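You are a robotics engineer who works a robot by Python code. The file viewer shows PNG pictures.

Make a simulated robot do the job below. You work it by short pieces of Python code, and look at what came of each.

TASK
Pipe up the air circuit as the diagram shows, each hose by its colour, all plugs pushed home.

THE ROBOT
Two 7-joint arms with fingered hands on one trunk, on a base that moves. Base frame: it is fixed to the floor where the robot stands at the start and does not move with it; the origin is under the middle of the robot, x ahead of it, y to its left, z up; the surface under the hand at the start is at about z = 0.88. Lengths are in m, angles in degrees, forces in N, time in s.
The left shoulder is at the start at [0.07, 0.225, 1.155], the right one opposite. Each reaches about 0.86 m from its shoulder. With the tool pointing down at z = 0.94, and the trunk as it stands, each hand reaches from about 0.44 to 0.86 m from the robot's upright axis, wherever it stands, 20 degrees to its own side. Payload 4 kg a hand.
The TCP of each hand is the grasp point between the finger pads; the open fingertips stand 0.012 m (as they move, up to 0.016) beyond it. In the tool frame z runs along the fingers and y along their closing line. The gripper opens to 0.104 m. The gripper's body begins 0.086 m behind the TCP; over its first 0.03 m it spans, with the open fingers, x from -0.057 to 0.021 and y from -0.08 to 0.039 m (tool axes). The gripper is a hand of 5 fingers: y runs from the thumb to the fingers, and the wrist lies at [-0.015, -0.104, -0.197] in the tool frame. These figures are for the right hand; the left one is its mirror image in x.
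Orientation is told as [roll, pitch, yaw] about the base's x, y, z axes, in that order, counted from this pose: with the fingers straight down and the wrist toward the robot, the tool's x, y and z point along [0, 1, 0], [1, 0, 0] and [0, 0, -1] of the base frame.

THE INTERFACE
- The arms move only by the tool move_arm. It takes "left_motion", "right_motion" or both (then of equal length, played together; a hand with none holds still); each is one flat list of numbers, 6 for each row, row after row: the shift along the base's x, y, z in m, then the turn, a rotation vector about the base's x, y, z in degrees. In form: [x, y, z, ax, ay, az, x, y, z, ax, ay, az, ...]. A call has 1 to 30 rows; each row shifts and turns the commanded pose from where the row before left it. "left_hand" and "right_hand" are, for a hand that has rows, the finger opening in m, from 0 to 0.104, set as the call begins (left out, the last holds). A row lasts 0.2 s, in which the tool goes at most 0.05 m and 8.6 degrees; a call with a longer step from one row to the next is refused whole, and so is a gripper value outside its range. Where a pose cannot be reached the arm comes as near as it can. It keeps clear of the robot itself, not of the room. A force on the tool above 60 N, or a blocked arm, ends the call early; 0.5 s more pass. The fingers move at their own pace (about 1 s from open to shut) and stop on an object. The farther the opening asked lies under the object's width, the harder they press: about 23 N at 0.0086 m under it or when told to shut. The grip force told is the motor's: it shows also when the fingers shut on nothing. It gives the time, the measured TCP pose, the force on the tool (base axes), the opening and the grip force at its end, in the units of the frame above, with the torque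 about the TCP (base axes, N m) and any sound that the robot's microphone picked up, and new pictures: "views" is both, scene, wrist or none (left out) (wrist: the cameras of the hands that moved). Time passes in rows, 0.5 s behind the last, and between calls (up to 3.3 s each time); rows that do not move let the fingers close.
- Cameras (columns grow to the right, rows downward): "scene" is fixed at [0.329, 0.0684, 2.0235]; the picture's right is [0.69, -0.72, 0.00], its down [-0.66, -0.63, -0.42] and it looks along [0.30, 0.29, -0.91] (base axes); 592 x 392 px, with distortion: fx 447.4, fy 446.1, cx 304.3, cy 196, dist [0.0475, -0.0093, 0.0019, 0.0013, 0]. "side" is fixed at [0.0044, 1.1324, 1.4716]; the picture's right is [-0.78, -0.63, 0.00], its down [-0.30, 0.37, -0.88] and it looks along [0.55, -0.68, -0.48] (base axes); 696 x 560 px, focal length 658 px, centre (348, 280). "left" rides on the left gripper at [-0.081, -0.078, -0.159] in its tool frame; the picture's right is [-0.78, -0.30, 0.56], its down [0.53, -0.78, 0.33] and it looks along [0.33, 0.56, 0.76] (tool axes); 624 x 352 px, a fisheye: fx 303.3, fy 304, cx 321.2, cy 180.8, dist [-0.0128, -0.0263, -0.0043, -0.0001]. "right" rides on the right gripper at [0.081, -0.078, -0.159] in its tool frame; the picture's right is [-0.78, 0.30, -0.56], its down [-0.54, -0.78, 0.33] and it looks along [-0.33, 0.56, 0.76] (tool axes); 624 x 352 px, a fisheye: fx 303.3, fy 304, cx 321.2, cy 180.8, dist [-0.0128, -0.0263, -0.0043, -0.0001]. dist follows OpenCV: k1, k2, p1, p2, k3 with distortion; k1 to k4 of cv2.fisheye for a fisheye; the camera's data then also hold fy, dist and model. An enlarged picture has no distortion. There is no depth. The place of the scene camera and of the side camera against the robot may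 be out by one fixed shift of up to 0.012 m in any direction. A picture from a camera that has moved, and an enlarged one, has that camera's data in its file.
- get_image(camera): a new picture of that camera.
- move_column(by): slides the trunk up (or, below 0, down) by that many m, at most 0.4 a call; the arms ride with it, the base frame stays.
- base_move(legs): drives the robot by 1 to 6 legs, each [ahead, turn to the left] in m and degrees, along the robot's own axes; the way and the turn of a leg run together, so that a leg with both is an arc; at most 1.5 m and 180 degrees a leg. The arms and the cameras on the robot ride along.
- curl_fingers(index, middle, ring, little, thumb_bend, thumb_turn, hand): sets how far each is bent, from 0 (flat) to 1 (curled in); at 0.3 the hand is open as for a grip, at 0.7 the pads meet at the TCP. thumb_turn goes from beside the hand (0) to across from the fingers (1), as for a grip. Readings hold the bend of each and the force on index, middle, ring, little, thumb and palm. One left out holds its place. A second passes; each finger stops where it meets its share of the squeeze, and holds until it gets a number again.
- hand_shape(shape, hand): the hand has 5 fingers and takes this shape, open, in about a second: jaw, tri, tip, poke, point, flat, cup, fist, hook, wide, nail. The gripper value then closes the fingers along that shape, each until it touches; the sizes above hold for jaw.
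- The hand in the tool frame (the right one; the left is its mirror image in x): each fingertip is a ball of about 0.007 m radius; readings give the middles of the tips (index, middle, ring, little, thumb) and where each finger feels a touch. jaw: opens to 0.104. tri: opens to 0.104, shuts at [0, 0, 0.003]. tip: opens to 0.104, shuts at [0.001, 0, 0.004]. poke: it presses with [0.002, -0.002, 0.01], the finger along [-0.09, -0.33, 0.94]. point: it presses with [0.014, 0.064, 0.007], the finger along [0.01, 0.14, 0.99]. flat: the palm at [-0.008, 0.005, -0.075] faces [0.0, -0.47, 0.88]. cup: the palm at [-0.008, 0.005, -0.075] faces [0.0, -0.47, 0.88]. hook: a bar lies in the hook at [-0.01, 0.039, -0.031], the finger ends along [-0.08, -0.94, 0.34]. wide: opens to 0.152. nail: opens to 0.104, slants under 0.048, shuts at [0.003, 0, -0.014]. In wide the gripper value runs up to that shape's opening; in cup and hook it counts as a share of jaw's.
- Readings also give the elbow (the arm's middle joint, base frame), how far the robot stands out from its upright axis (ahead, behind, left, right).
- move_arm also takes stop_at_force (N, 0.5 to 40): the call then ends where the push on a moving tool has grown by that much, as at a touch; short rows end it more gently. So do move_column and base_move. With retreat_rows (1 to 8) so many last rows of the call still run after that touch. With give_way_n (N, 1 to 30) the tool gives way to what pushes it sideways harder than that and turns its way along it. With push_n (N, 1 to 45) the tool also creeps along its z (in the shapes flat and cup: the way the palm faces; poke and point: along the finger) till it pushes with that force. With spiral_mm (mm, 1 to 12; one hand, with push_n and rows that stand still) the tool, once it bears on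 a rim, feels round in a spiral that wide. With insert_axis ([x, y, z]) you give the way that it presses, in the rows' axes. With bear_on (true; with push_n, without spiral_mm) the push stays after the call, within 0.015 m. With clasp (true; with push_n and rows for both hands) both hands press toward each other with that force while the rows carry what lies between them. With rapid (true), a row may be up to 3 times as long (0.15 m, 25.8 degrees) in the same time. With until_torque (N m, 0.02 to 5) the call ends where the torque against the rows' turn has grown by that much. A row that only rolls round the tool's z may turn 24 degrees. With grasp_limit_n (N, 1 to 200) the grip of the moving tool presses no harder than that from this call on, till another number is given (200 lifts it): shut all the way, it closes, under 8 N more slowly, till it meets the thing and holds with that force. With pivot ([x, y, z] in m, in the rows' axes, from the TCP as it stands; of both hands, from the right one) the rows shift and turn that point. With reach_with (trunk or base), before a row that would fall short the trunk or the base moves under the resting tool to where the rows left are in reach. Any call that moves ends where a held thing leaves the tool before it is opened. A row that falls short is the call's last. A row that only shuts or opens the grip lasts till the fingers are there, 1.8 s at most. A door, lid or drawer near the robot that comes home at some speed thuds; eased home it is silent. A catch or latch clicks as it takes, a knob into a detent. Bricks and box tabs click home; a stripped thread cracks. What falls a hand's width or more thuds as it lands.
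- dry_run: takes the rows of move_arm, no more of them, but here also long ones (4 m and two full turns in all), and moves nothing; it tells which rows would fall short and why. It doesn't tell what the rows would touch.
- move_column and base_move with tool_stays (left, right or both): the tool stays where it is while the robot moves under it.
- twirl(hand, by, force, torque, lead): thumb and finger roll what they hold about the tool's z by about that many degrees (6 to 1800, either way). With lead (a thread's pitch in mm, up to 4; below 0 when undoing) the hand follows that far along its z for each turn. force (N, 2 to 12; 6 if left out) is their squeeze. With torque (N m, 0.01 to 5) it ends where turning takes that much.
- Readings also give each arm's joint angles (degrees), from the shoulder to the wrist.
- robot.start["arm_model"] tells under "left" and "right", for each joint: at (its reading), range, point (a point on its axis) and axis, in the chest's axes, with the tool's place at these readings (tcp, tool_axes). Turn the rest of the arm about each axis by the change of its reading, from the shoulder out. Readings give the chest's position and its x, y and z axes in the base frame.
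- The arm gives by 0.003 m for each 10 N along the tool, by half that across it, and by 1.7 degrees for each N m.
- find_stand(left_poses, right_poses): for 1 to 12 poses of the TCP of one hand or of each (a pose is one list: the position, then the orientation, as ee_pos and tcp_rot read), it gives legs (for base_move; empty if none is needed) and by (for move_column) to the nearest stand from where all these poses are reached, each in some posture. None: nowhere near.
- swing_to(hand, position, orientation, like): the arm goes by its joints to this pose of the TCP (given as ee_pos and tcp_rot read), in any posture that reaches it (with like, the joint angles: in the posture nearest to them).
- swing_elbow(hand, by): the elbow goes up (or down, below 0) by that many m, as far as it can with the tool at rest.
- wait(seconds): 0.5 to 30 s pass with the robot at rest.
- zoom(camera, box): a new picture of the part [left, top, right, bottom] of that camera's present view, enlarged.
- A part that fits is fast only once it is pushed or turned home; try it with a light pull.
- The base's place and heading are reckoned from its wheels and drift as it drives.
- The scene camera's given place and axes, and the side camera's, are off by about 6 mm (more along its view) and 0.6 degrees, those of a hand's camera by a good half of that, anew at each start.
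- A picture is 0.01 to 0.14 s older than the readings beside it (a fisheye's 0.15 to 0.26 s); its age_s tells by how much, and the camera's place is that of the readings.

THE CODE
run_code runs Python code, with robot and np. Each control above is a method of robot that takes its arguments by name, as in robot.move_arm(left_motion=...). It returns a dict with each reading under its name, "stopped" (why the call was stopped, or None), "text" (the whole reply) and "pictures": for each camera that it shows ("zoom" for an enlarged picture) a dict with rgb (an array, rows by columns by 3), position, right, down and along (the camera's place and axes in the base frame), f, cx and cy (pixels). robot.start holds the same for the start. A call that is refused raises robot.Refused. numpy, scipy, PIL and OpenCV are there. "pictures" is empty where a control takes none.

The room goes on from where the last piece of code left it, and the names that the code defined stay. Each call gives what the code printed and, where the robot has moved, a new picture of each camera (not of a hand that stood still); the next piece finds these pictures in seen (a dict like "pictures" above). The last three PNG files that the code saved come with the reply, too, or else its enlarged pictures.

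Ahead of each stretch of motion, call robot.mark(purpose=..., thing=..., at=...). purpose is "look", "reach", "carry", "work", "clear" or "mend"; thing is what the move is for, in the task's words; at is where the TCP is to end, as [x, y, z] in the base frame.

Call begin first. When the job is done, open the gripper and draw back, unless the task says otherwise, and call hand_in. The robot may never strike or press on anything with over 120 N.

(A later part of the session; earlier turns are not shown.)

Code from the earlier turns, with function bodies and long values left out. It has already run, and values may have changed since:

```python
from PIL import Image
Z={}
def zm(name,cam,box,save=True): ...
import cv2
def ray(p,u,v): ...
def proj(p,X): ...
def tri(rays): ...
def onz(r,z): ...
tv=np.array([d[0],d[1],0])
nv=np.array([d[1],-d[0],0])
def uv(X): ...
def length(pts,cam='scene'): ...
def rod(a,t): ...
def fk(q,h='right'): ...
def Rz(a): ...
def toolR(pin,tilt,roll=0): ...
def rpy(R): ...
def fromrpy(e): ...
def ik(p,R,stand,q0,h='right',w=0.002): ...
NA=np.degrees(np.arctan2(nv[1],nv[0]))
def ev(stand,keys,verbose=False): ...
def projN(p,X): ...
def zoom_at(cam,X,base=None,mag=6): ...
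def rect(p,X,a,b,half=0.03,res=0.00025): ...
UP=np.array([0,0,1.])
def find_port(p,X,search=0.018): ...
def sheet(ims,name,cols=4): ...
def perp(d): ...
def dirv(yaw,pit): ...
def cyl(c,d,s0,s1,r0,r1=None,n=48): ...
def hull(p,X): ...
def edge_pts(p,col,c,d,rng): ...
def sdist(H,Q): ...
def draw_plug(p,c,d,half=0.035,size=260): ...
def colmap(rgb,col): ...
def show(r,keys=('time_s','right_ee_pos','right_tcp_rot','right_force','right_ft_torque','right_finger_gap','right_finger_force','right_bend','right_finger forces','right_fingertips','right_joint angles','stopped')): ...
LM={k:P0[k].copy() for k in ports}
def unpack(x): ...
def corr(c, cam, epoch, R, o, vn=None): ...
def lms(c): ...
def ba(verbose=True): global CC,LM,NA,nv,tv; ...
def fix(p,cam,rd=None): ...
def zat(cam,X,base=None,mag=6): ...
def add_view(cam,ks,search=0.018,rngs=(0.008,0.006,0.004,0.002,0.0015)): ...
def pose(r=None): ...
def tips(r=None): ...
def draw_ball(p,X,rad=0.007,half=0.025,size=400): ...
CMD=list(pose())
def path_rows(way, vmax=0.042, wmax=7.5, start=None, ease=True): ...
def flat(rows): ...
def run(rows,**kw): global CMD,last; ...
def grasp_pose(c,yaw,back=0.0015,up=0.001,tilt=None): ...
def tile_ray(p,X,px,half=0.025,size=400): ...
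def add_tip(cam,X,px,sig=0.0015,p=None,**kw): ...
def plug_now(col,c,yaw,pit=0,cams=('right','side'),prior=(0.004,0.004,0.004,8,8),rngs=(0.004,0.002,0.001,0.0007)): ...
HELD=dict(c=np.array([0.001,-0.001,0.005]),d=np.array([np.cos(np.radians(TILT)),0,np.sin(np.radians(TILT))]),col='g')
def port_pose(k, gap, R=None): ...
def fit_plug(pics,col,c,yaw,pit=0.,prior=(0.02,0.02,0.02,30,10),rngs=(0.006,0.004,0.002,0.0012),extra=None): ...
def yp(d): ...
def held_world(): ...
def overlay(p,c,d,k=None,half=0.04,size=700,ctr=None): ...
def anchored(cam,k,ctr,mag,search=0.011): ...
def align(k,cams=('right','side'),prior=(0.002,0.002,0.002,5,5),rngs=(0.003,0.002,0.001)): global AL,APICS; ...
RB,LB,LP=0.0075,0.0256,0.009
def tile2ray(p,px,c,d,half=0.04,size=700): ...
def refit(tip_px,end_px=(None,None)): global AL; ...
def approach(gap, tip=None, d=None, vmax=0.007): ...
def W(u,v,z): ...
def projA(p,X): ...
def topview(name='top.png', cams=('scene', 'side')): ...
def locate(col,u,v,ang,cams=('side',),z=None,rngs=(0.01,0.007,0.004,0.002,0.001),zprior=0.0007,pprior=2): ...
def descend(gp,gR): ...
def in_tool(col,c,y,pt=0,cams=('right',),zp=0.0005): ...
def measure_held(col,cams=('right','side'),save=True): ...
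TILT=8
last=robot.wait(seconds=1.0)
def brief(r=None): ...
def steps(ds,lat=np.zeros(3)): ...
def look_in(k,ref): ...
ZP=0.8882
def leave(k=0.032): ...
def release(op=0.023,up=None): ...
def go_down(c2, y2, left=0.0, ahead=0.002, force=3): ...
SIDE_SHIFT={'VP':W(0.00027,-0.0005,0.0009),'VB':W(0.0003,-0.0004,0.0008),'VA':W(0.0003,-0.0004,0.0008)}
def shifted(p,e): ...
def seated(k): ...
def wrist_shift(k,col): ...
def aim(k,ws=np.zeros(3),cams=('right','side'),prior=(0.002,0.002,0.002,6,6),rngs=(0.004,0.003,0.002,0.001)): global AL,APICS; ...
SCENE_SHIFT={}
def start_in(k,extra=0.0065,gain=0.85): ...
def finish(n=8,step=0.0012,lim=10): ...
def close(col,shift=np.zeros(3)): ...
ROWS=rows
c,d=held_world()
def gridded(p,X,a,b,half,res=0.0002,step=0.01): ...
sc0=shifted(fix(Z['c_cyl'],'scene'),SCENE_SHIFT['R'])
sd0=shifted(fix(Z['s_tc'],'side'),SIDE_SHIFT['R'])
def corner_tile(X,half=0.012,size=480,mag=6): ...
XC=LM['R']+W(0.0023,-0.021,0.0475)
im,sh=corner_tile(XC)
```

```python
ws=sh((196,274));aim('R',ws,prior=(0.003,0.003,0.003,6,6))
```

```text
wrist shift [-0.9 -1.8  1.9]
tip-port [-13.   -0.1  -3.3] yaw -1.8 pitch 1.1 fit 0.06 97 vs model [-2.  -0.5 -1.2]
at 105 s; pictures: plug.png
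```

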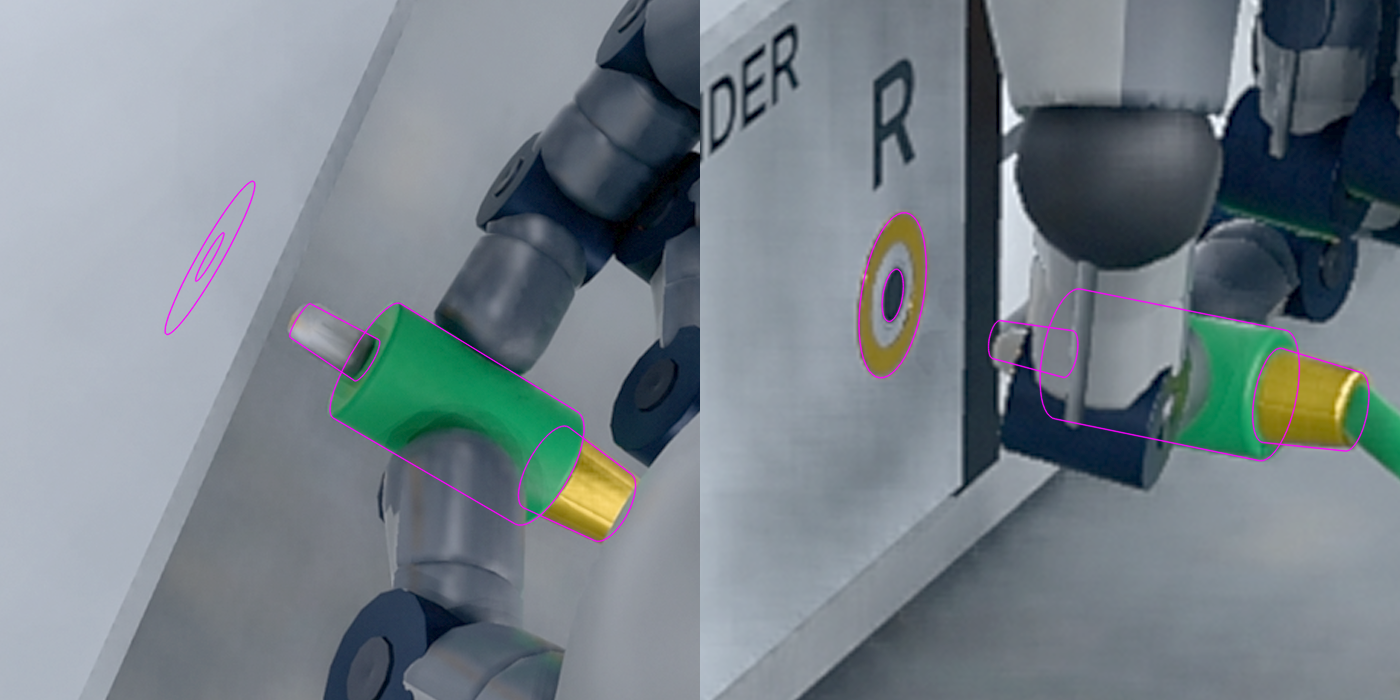

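```python
def track_corner(X,tmpl_im,tmpl_px,r=70):
    im2,sh2=corner_tile(X)
    def prep(i):
        g=cv2.cvtColor(i,cv2.COLOR_RGB2GRAY);g=g.copy();m=np.zeros_like(g);m[231:250,231:250]=255;return cv2.inpaint(g,m,3,cv2.INPAINT_TELEA)
    x,y=tmpl_px;T=prep(tmpl_im)[y-r:y+r,x-r:x+r];res=cv2.matchTemplate(prep(im2),T,cv2.TM_CCOEFF_NORMED)
    _,s,_,loc=cv2.minMaxLoc(res);px=(loc[0]+r,loc[1]+r);print('corner match',round(s,2),px)
    cv2.drawMarker(im2,px,(0,255,0),0,14,1);Image.fromarray(im2).save('corner.png');return sh2(px)
robot.mark(purpose='work',thing='green hose plug into air cylinder port R',at=flat(port_pose('R',-LP)[0]))
TM=(im,(196,274))
approach(0.005,vmax=0.005);brief()
ws=track_corner(XC,*TM);aim('R',ws,prior=(0.003,0.003,0.003,6,6))
e=uv(AL['tip']-LM['R'])
if np.hypot(e[1],e[2])<0.0025 and abs(yp(AL['d'])[0]-NA)<5:
    start_in('R');aim('R',ws,cams=('side',),prior=(0.005,0.0005,0.001,2,3))
```

```text
t 105.5 uv [ 831.8 -176.6  914.8] F uvz [-0.6  0.9 -0.1] gap 0.0068 grip 22.9 ff [22.2, 0.1, 0.0, 0.0, 23.4, 0.0]
   tips [  2.8   9.6 -13.2] [  2.1 -13.4 -14.6] touch [[0.0012, 0.0048, -0.0103], None, None, None, [0.0007, -0.0081, -0.0122]] | stopped: None
corner match 0.96 (215, 283)
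wrist shift [ 0.2 -1.8  1.6]
tip-port [-4.1 -0.   0.1] yaw 0.3 pitch -0.2 fit 0.08 87 vs model [ 0.2 -0.1 -1.8]
t 109.7 uv [ 838.4 -177.5  913.7] F uvz [-5.3  2.1  0.3] gap 0.0068 grip 23.1 ff [22.2, 0.0, 0.0, 0.0, 25.1, 0.0]
   tips [  2.8   9.6 -13.2] [  2.1 -13.4 -14.6] touch [[0.0003, 0.0045, -0.0089], None, None, None, [0.0013, -0.0086, -0.0121]] | stopped: None
tip-port [ 2.5 -0.9  1. ] yaw 0.4 pitch -0.0 fit 0.16 27 vs model [ 0.3 -0.1  0.1]
at 110 s; pictures: scene, right, side, corner.png, plug.png
```

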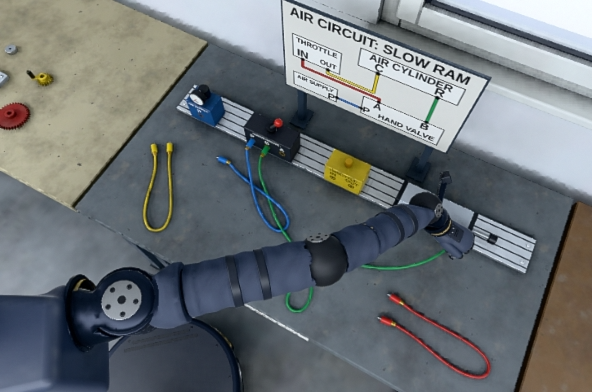

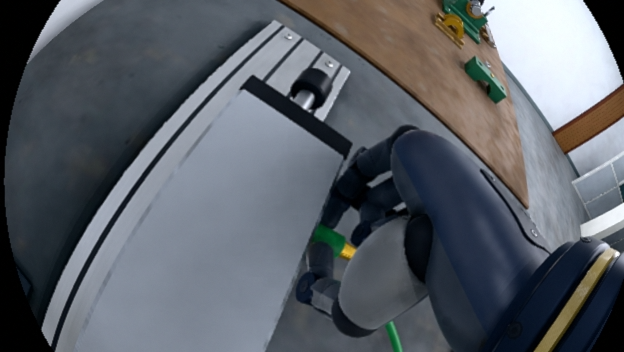

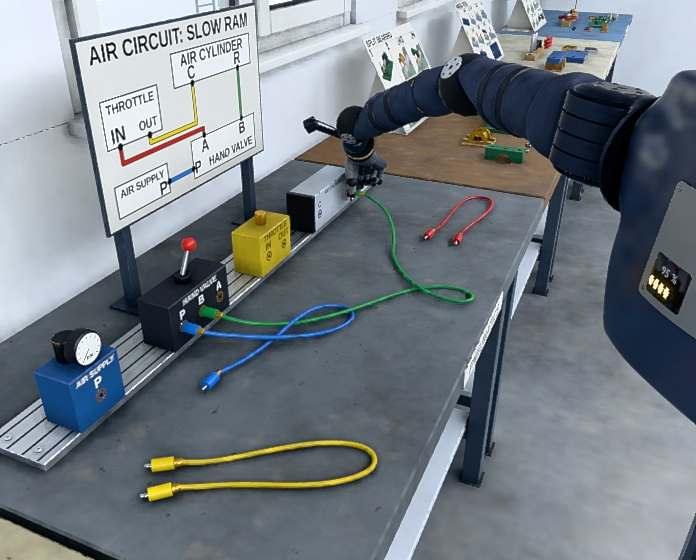

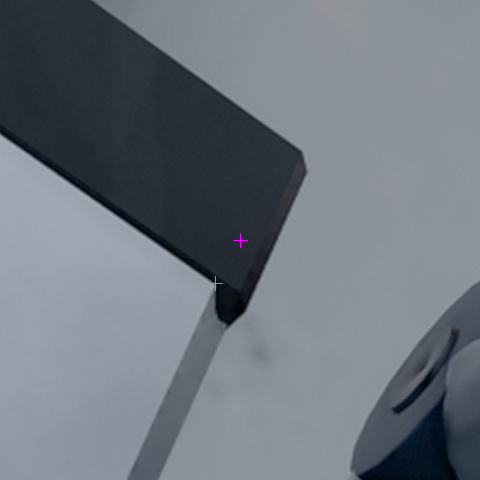

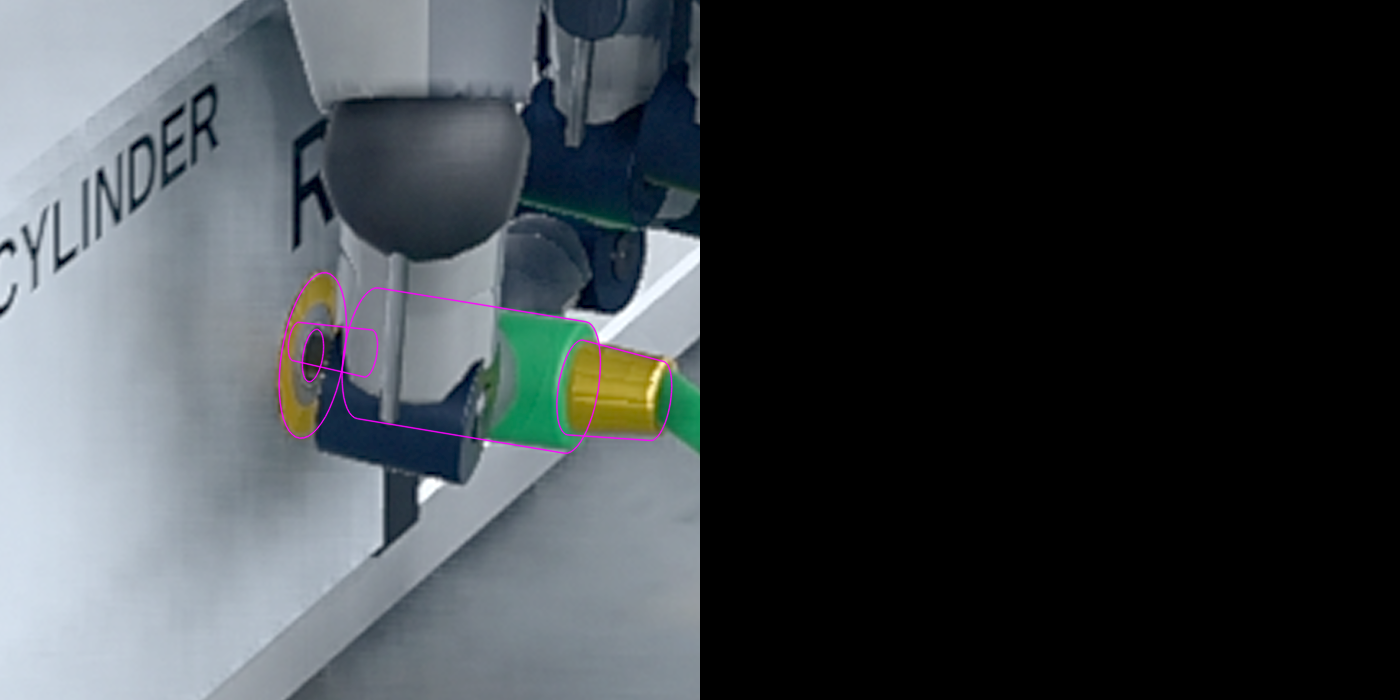

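```python
finish(n=9,lim=11);aim('R',ws,cams=('side',),prior=(0.005,0.0005,0.001,2,3));print(uv(CMD[0]))
```

```text
t 112.0 uv [ 844.  -178.4  914.5] F uvz [-8.3  2.7  2.6] gap 0.0069 grip 22.6 ff [18.6, 0.1, 0.1, 0.1, 24.7, 0.1]
   tips [  3.8  10.4 -13.2] [ -0.7 -13.6 -15.4] touch [[0.001, 0.0048, -0.008], None, None, None, [-0.0003, -0.0089, -0.0117]] | stopped: stopped in row 9 (right hand): the force on the tool changed by as much as was asked; the commanded pose now lies on the row's line, as far along as the tool got
tip-port [ 3.9 -0.5  1.3] yaw 0.2 pitch 0.6 fit 0.21 29 vs model [-3.9  1.2 -0.6]
[ 0.844  -0.1784  0.9145]
at 112 s; pictures: scene, right, side, plug.png
```

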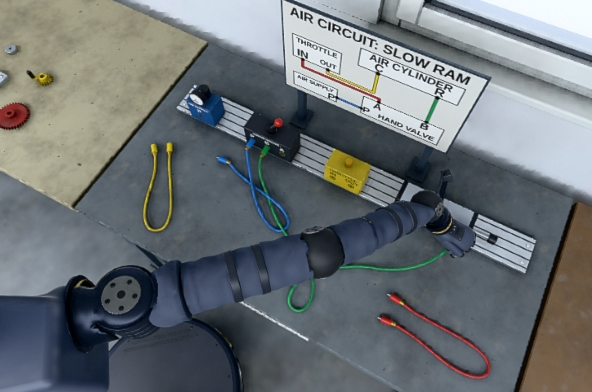

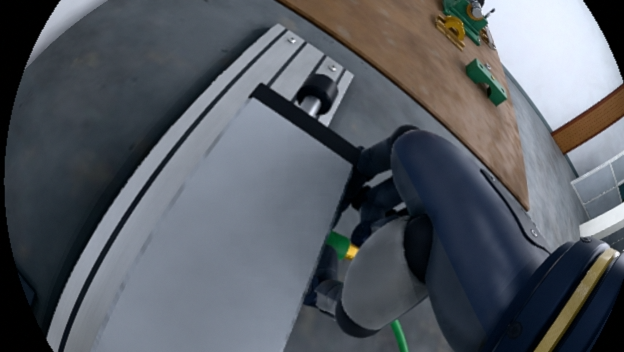

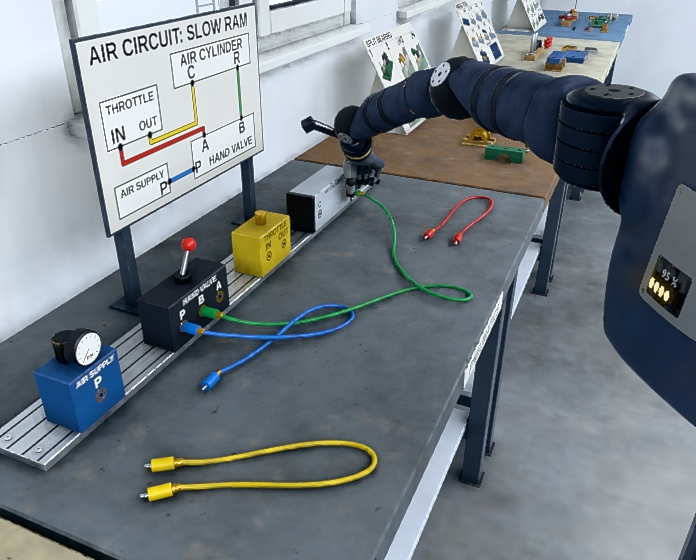

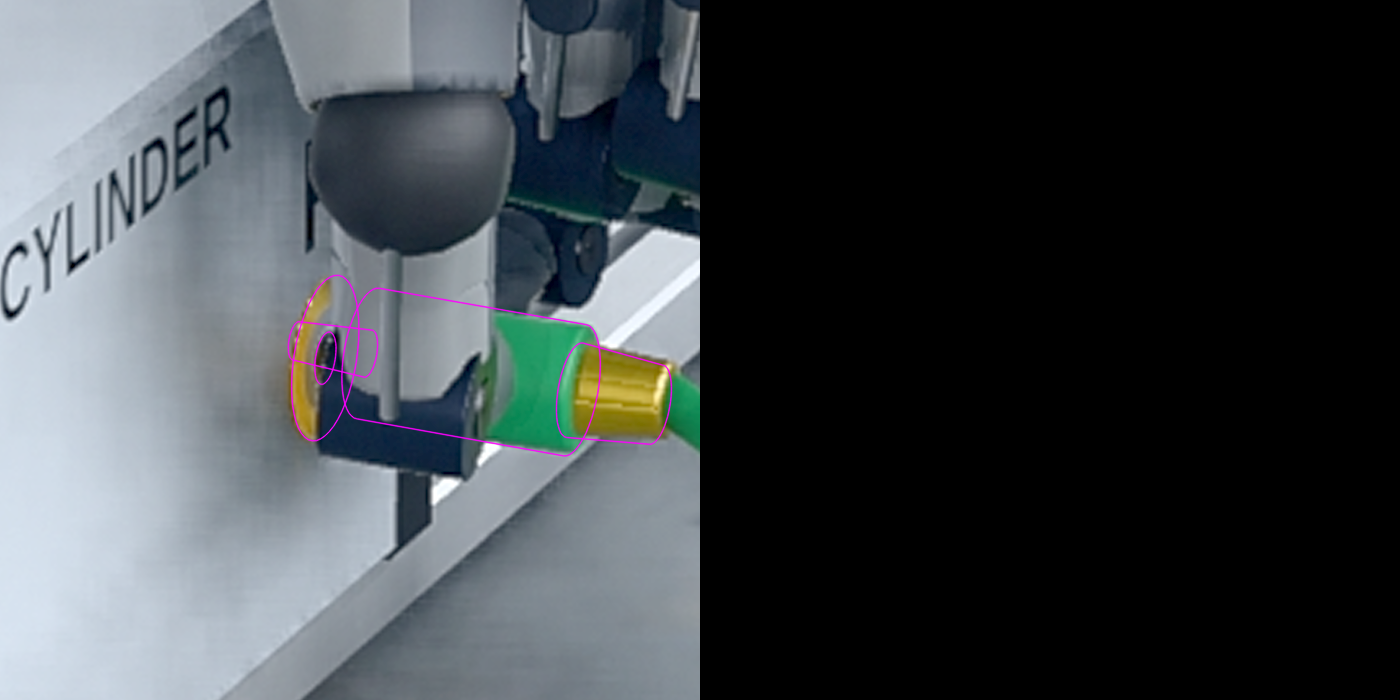

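```python
run(steps([0.0012]*8,lat=0.0008*tv),stop_at_force=14);brief();print(last['right_joint angles'])
aim('R',ws,cams=('side',),prior=(0.005,0.0005,0.001,2,3),rngs=(0.006,0.004,0.002,0.001))
```

```text
t 114.1 uv [ 846.2 -178.5  913.9] F uvz [-11.3   6.7   2.8] gap 0.0063 grip 22.3 ff [18.9, 0.0, 0.0, 0.0, 26.7, 0.0]
   tips [  3.8  10.4 -13.2] [ -4.5 -12.8 -15.9] touch [[0.0005, 0.0052, -0.0087], None, None, None, [-0.0018, -0.0087, -0.0127]] | stopped: stopped in row 8 (right hand): the force on the tool changed by as much as was asked; the commanded pose now lies on the row's line, as far along as the tool got
[83.4, 86.0, -142.5, 29.8, -75.7, 46.2, -95.7]
tip-port [ 3.8 -0.   1.1] yaw 0.1 pitch -0.7 fit 0.32 31 vs model [-6.2  1.7  0.3]
at 114 s; pictures: scene, side, plug.png
```

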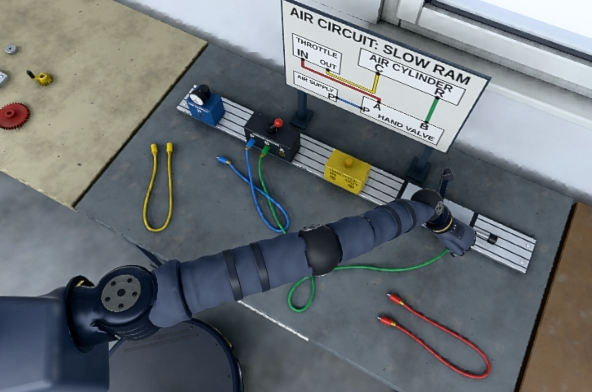

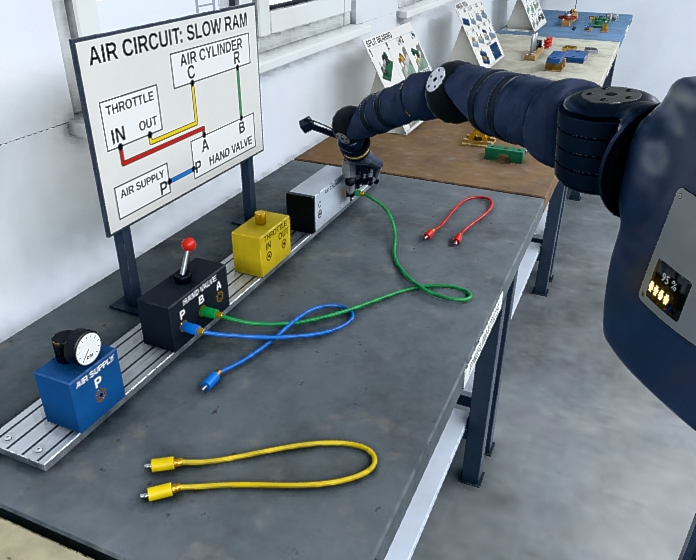

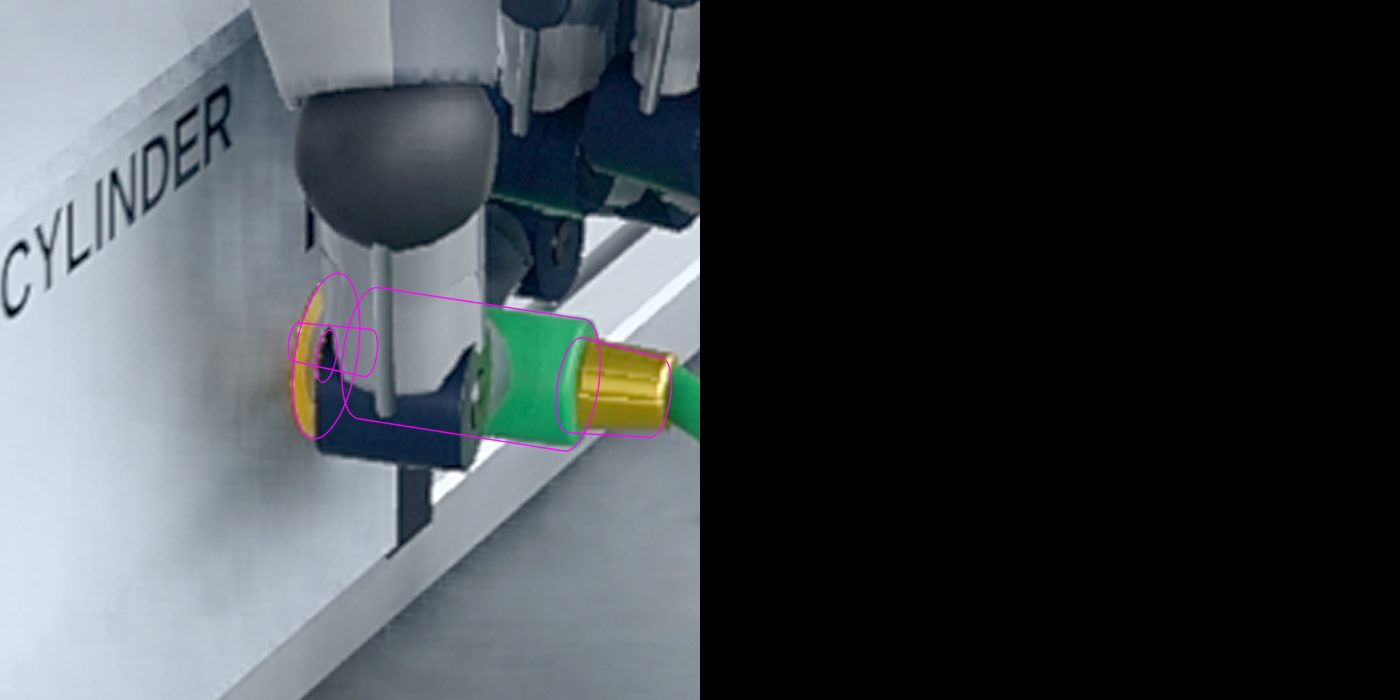

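```python
robot.mark(purpose='mend',thing='green hose plug in air cylinder port R',at=flat(pose()[0]-0.004*nv))
run([np.r_[-0.0025*nv+0.0008*tv,0,0,0]]*2+[np.zeros(6)]*2);brief();print(last['right_tcp_rot'])
def both(k,ws,X=None):
    c,d=held_world();c=LM[k]-0.017*nv if X is None else X
    a=zat('right',c,mag=4);b=zat('side',c,mag=6);ims=[]
    for q in (a,b):
        sc=q['f']/((c-q['position'])@q['along']);m=projN(q,c);kk=700/(0.07*sc)
        im=cv2.warpAffine(q['rgb'],np.array([[kk,0,350-kk*m[0]],[0,kk,350-kk*m[1]]]),(700,700),flags=cv2.INTER_CUBIC);ims.append((255*(im/255.)**0.65).astype(np.uint8))
    sheet(ims,'both.png',2)
aim('R',ws,prior=(0.005,0.002,0.002,5,5),rngs=(0.006,0.004,0.002,0.001));both('R',ws)
```

```text
t 115.2 uv [ 845.  -177.2  913.2] F uvz [-1.9  1.1  2.3] gap 0.0064 grip 22.9 ff [22.8, 0.1, 0.1, 0.1, 24.5, 0.0]
   tips [  3.8  10.4 -13.2] [ -1.2 -12.7 -16.5] touch [[0.0025, 0.0055, -0.0098], None, None, None, [-0.0021, -0.0077, -0.0114]] | stopped: None
[5.9, -0.4, -71.3]
tip-port [ 5.  -1.2 -1. ] yaw 3.2 pitch -1.0 fit 0.11 64 vs model [-3.7 -2.  -1. ]
at 115 s; pictures: scene, left, side, plug.png, both.png
```

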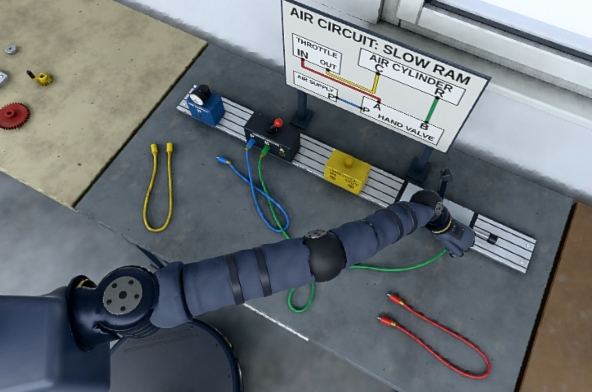

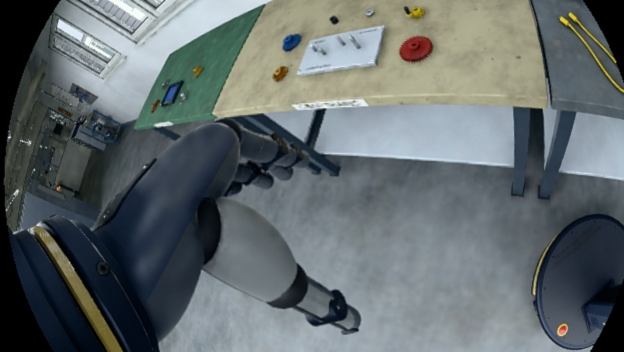

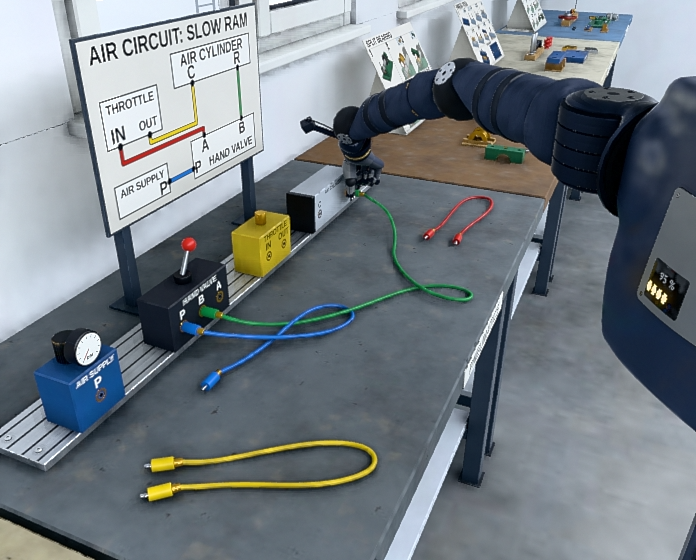

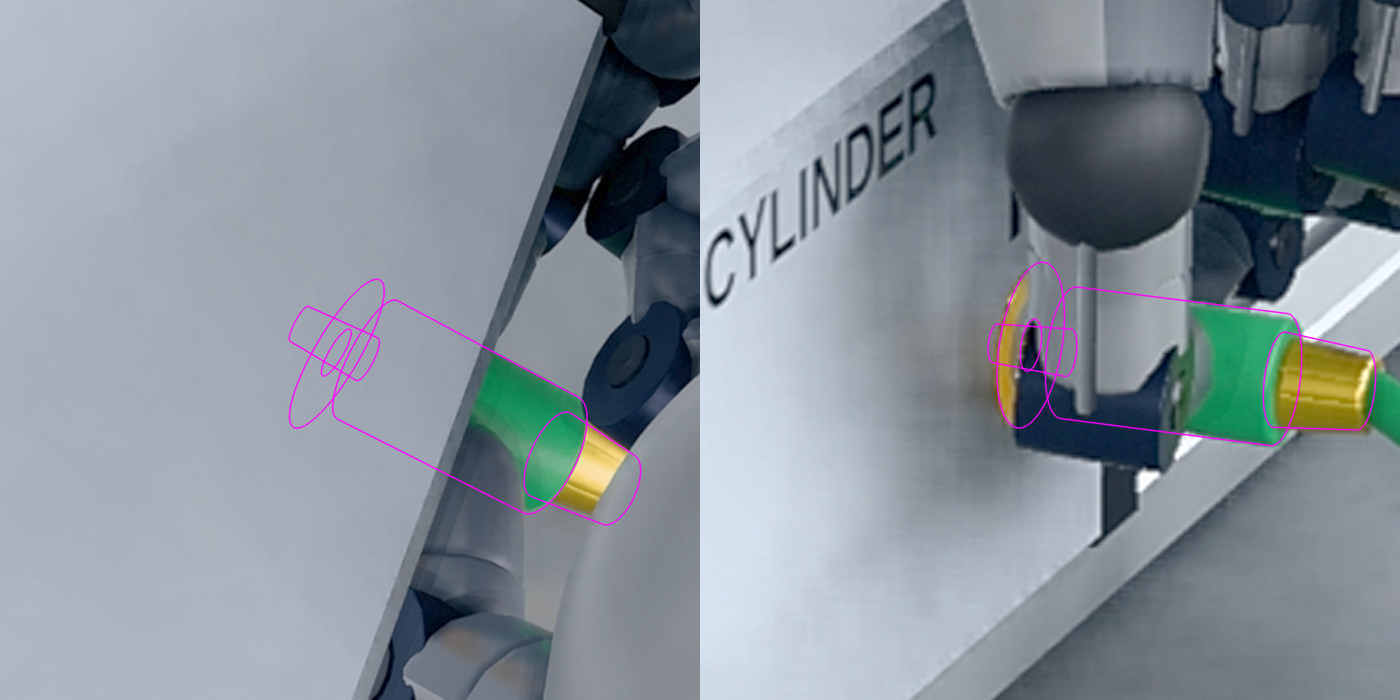

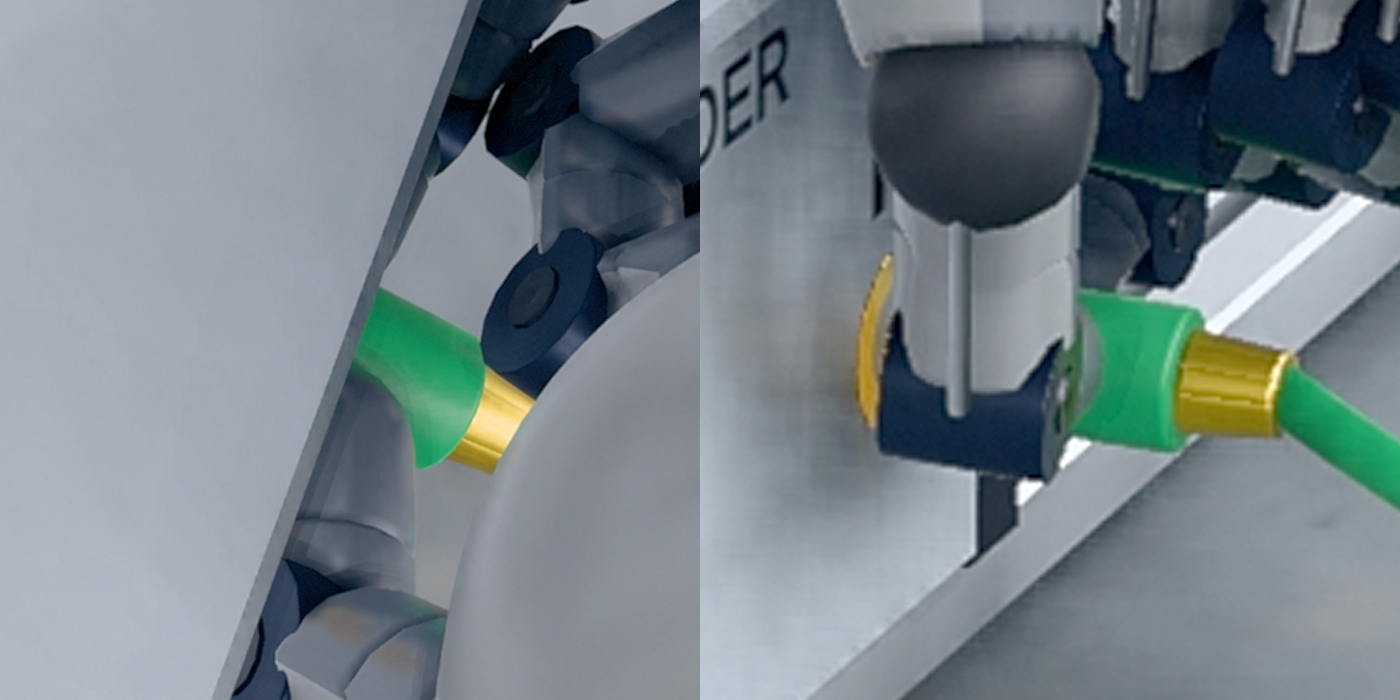

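```python
ws=track_corner(XC,*TM);aim('R',ws,prior=(0.005,0.003,0.003,8,8),rngs=(0.004,0.002,0.001))
p,R=pose();print('plug in tool',R.T@(AL['c']-p-ws),R.T@AL['d'],'HELD',HELD)
a,b=tips();print('tips uv',uv(a+ws-LM['R']),uv(b+ws-LM['R']))
q=zat('scene',LM['R']-0.01*nv-0.03*tv+0.03*UP,mag=8);Image.fromarray((255*(q['rgb']/255.)**0.6).astype(np.uint8)).save('scene6.png')
```

```text
corner match 0.78 (201, 264)
wrist shift [-0.9 -1.3  1.6]
tip-port [4.3 0.3 0.1] yaw 4.8 pitch 0.4 fit 0.07 62 vs model [-4.4 -1.  -0.5]
plug in tool [-0.0018 -0.0011 -0.0125] [ 0.9945 -0.0406  0.0961] HELD {'c': array([ 0.0019, -0.0006, -0.0142]), 'd': array([0.994 , 0.0453, 0.1   ]), 'col': 'g'}
tips uv [-0.0115 -0.0127  0.0013] [-0.0177  0.0102  0.0039]
at 115 s; pictures: corner.png, plug.png, scene6.png
```

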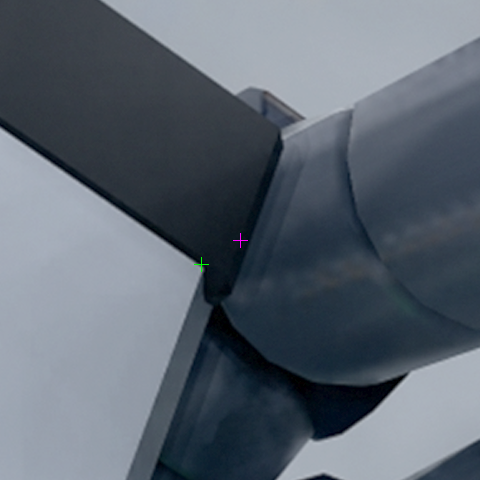

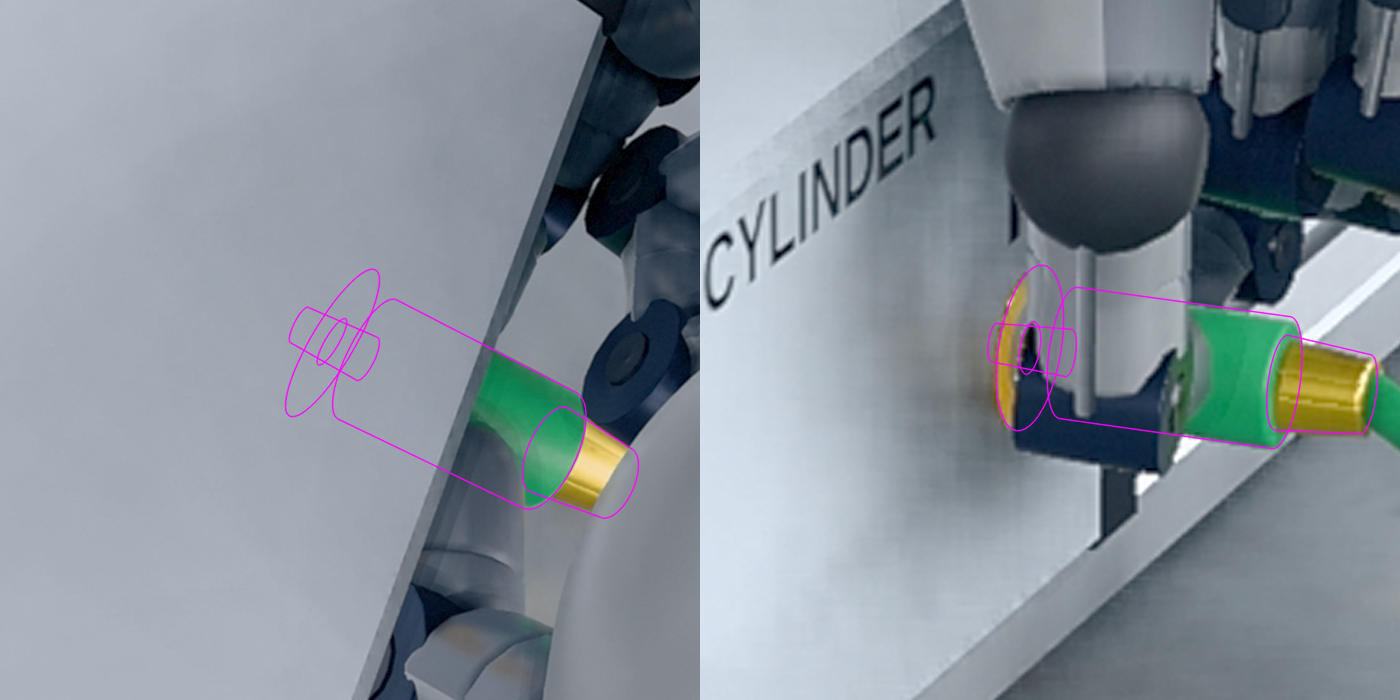

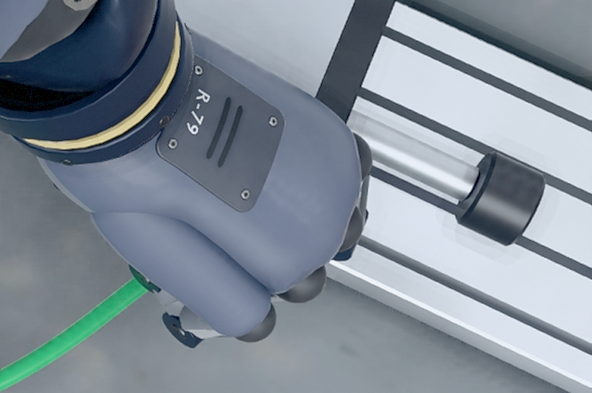

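```python
p,R=CMD=list(pose())
tgt=W(0.805,-0.177,0.882);tR=toolR(NA,TILT)
robot.mark(purpose='mend',thing='green hose plug, set down to grip anew',at=flat(tgt-0.008*UP))
run(path_rows([(p-0.012*nv,R),(p-0.03*nv-0.008*UP,tR),(tgt,tR)],vmax=0.01));brief()
if not last['stopped']:
    run([[0,0,-0.0025,0,0,0]]*4,stop_at_force=3);brief()
    run([[0]*6]*2,right_hand=0.026);brief()
    a,b=tips();c2,y2=in_tool('g',np.r_[((a+b)/2)[:2],ZP]-0.003*nv,NA,cams=('right','side'))
    q=zat('right',(a+b)/2,mag=3.5);Image.fromarray(q['rgb']).save('r.png')
```

```text
t 117.3 uv [ 804.6 -176.3  880.9] F uvz [-0.5  0.2  0.3] gap 0.0062 grip 22.9 ff [22.9, 0.0, 0.0, 0.0, 23.6, 0.0]
   tips [  3.1  10.7 -12.6] [ -1.2 -12.7 -16.5] touch [[0.0008, 0.0059, -0.0083], None, None, None, [-0.0025, -0.0077, -0.0122]] | stopped: None
t 118.7 uv [ 806.2 -176.3  876.6] F uvz [0.2 0.3 0.1] gap 0.0062 grip 23.0 ff [22.8, 0.0, 0.0, 0.0, 22.6, 0.0]
   tips [  3.7  10.  -13.1] [ -1.4 -12.2 -16.3] touch [[0.0008, 0.0064, -0.0084], None, None, None, [-0.0019, -0.0078, -0.0118]] | stopped: stopped in row 4 (right hand): the force on the tool changed by as much as was asked; the commanded pose now lies on the row's line, as far along as the tool got
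t 120.8 uv [ 806.5 -176.3  876.6] F uvz [-0.1  0.   0.3] gap 0.0177 grip 1.9 ff [0.4, 0.0, 0.0, 0.0, 0.5, 0.0]
   tips [  2.7  15.6 -15.1] [  1.6 -16.2 -16.5] touch [[0.0055, 0.0099, -0.0095], None, None, None, [-0.0027, -0.0113, -0.0141]] | stopped: None
plug from tip middle (ahead,left,up) mm [-7.6 -2.8 -4.3] yaw vs hand -0.2 fit 0.8 36
at 121 s; pictures: scene, right, side, plug.png, r.png
```

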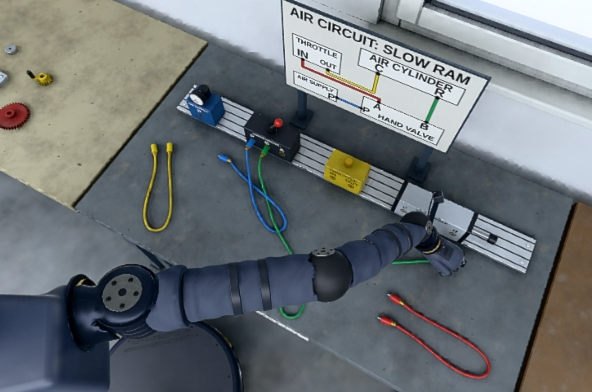

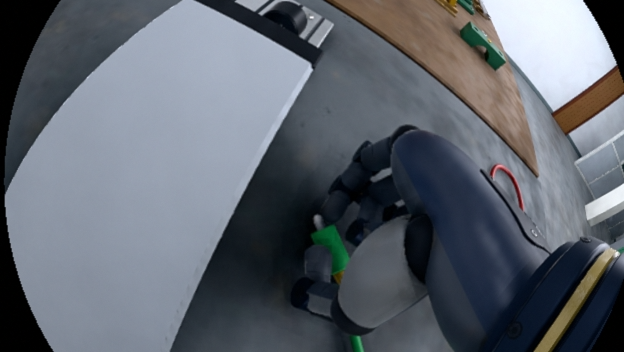

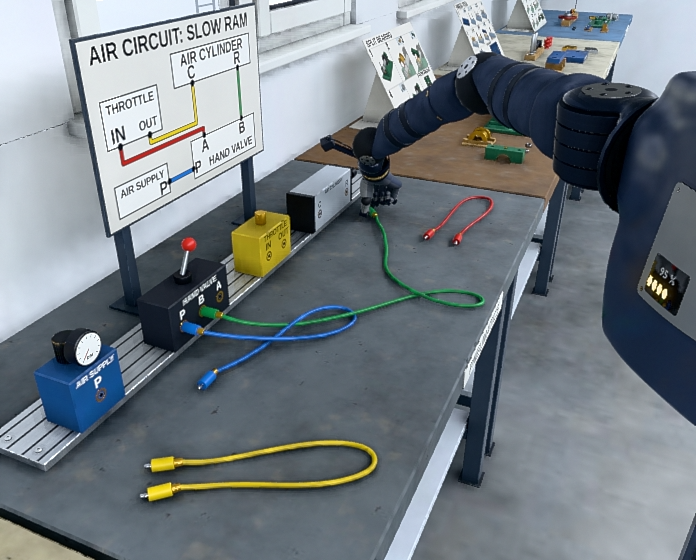

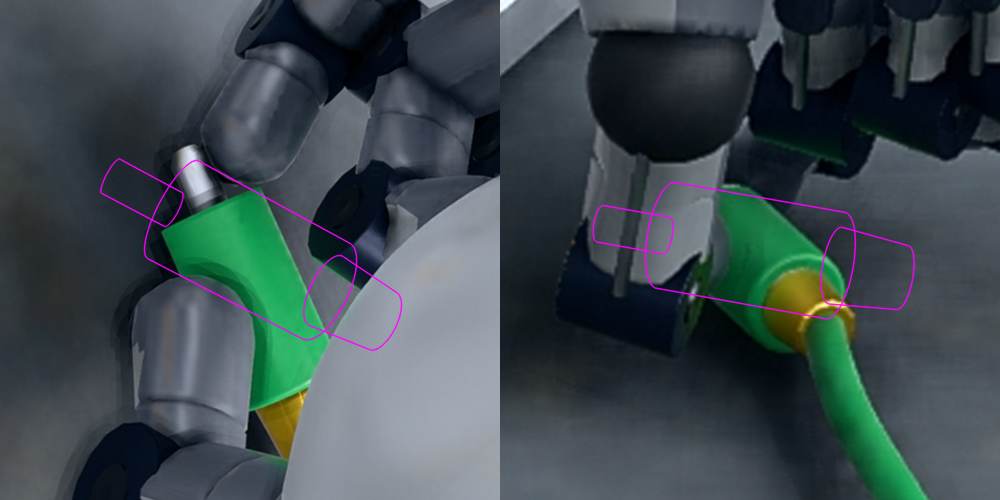

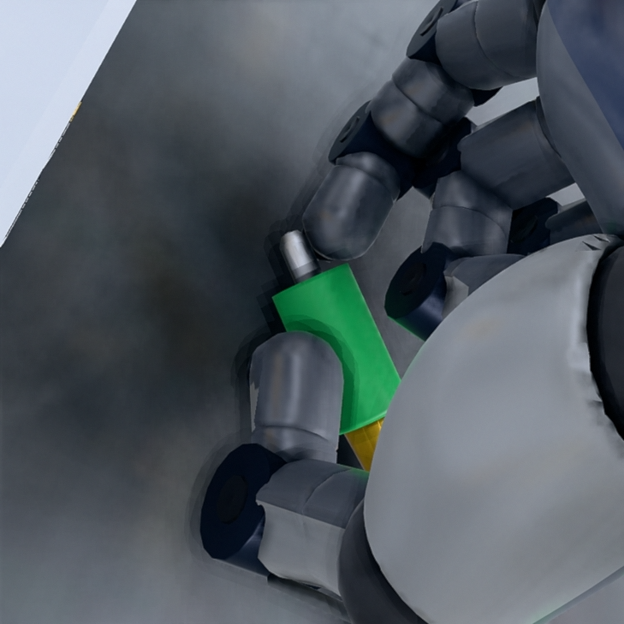

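```python
p,R=CMD=list(pose())
robot.mark(purpose='mend',thing='green hose plug',at=flat(p-0.012*nv))
rows=np.r_[np.zeros((1,6)),path_rows([(p+0.014*UP-0.003*nv,toolR(NA-8,TILT)),(p+0.024*UP-0.014*nv+0.008*tv,toolR(NA-42,TILT))],vmax=0.01)]
print(robot.dry_run(right_motion=flat(np.r_[rows,[[0,0,-0.028,0,0,0]]]))['text'].split('\n')[0])
run(rows,right_hand=0.03);brief();print(last['right_joint angles'])
q=zat('side',p-0.012*nv+0.012*UP,mag=6);Image.fromarray(q['rgb']).save('s.png')
q=zat('right',p-0.012*nv+0.012*UP,mag=3);Image.fromarray(q['rgb']).save('r.png');QR=q
```

```text
right hand would fall short: row 10 (row 10: the arm is stretched; short by 0.018 m and 0.0 degrees; the last pose is in reach with the trunk moved by -0.05 m; with reach_with the robot looks for a place from which the rows are in reach)
t 123.5 uv [ 790.2 -169.3  900. ] F uvz [ 0.  -0.6 -0.1] gap 0.0295 grip 0.0 ff [0.1, 0.1, 0.1, 0.1, 0.0, 0.1]
   tips [  1.9  21.5 -13.6] [  2.1 -22.7 -14.8] touch None | stopped: None
[52.4, 76.8, -117.9, 14.7, -67.1, 72.6, -64.1]
at 123 s; pictures: scene, right, side, s.png, r.png
```

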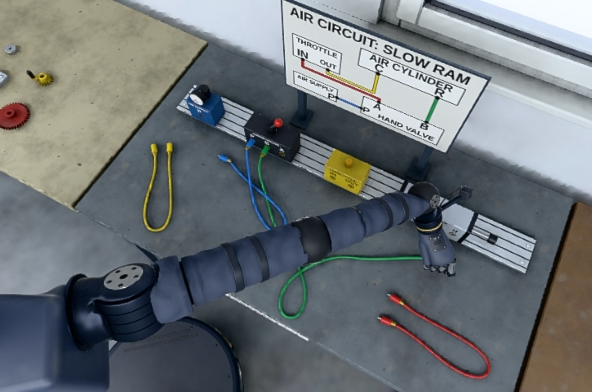

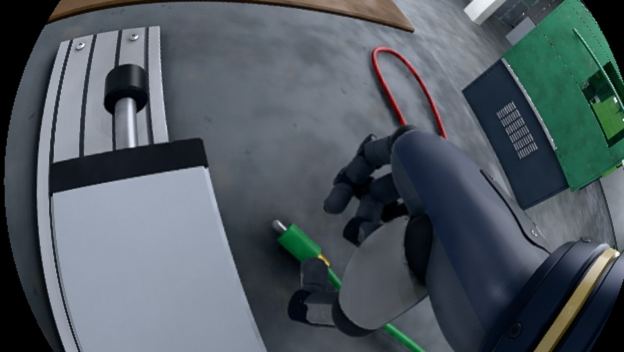

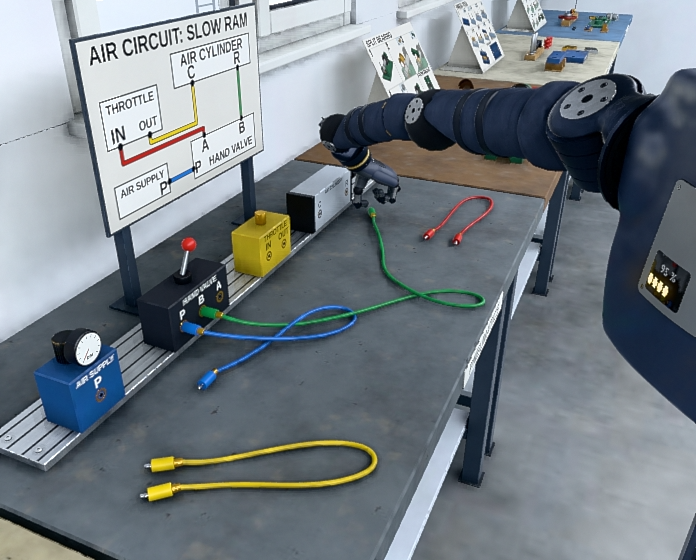

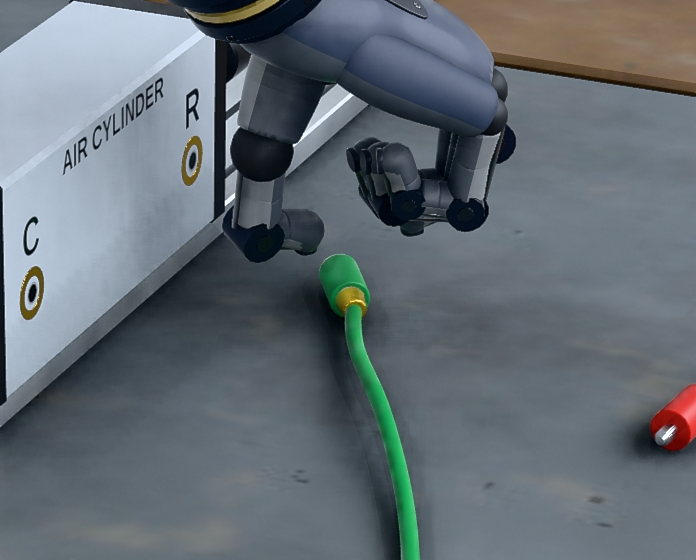

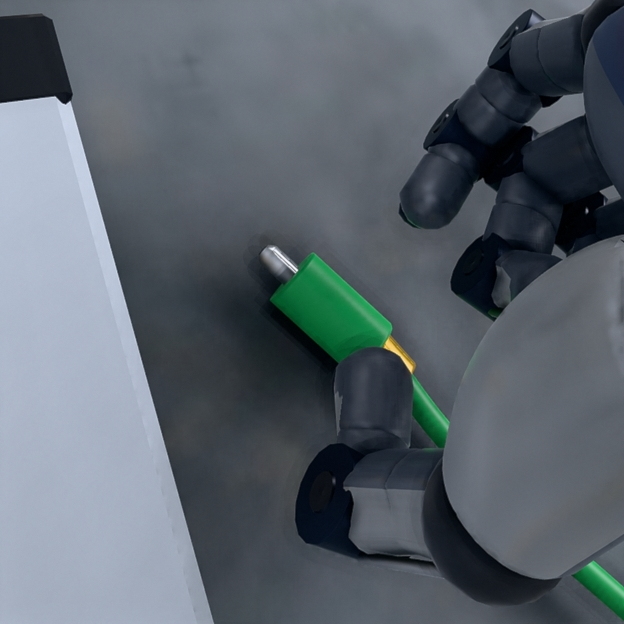

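```python
robot.mark(purpose='mend',thing='green hose plug',at=flat(W(0.795,-0.172,0.874)))
last=robot.move_column(by=-0.11,tool_stays='right');show(last);CMD=list(pose())
XW=tips();c=W(0.797,-0.172,ZP)
pics=[zat('right',c,mag=4),shifted(zat('side',c,mag=6),SIDE_SHIFT['R'])]
c2,y2,p2,e,n=fit_plug(pics,'g',c,NA-58,0,prior=(0.02,0.02,0.001,20,3),rngs=(0.01,0.007,0.004,0.002,0.001));print(uv(c2),y2-NA,p2,e,n)
c2,y2=in_tool('g',c2,y2,cams=('right',))
```

```text
time_s: 126.6
right_ee_pos: [0.8069, 0.0584, 0.9022]
right_tcp_rot: [8.4, -0.3, -115.6]
right_force: [0.9, 0.2, 0.6]
right_ft_torque: [-0.02, 0.0, 0.0]
right_finger_gap: 0.0295
right_finger_force: 0.1
right_bend: [0.7, 0.93, 0.95, 0.96, 0.5, 1.0]
right_finger forces: [0.0, 0.0, 0.0, 0.0, 0.1, 0.1]
right_fingertips: [[0.0019, 0.0215, -0.0136], [-0.0094, -0.0036, -0.0471], [-0.025, -0.0076, -0.0549], [-0.0373, -0.0077, -0.0626], [0.0021, -0.0227, -0.0148]]
right_joint angles: [-30.1, 87.0, 11.4, 32.8, -112.7, 87.3, -60.0]
right_elbow: [0.514, 0.208, 1.156]
right hand out of reach, approached as far as the arm can: row 1
robot x, y, heading: [0.0032, 0.4514, 56.5]
chest position: [0.0044, 0.4513, 1.1759]
[ 0.7947 -0.1714  0.889 ] -57.69026019106977 1.784367986048193 0.24111445505991402 148
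plug from tip middle (ahead,left,up) mm [  3.4   2.1 -27.3] yaw vs hand -16.4 fit 0.12 73
at 127 s; pictures: scene, left, side, plug.png
```

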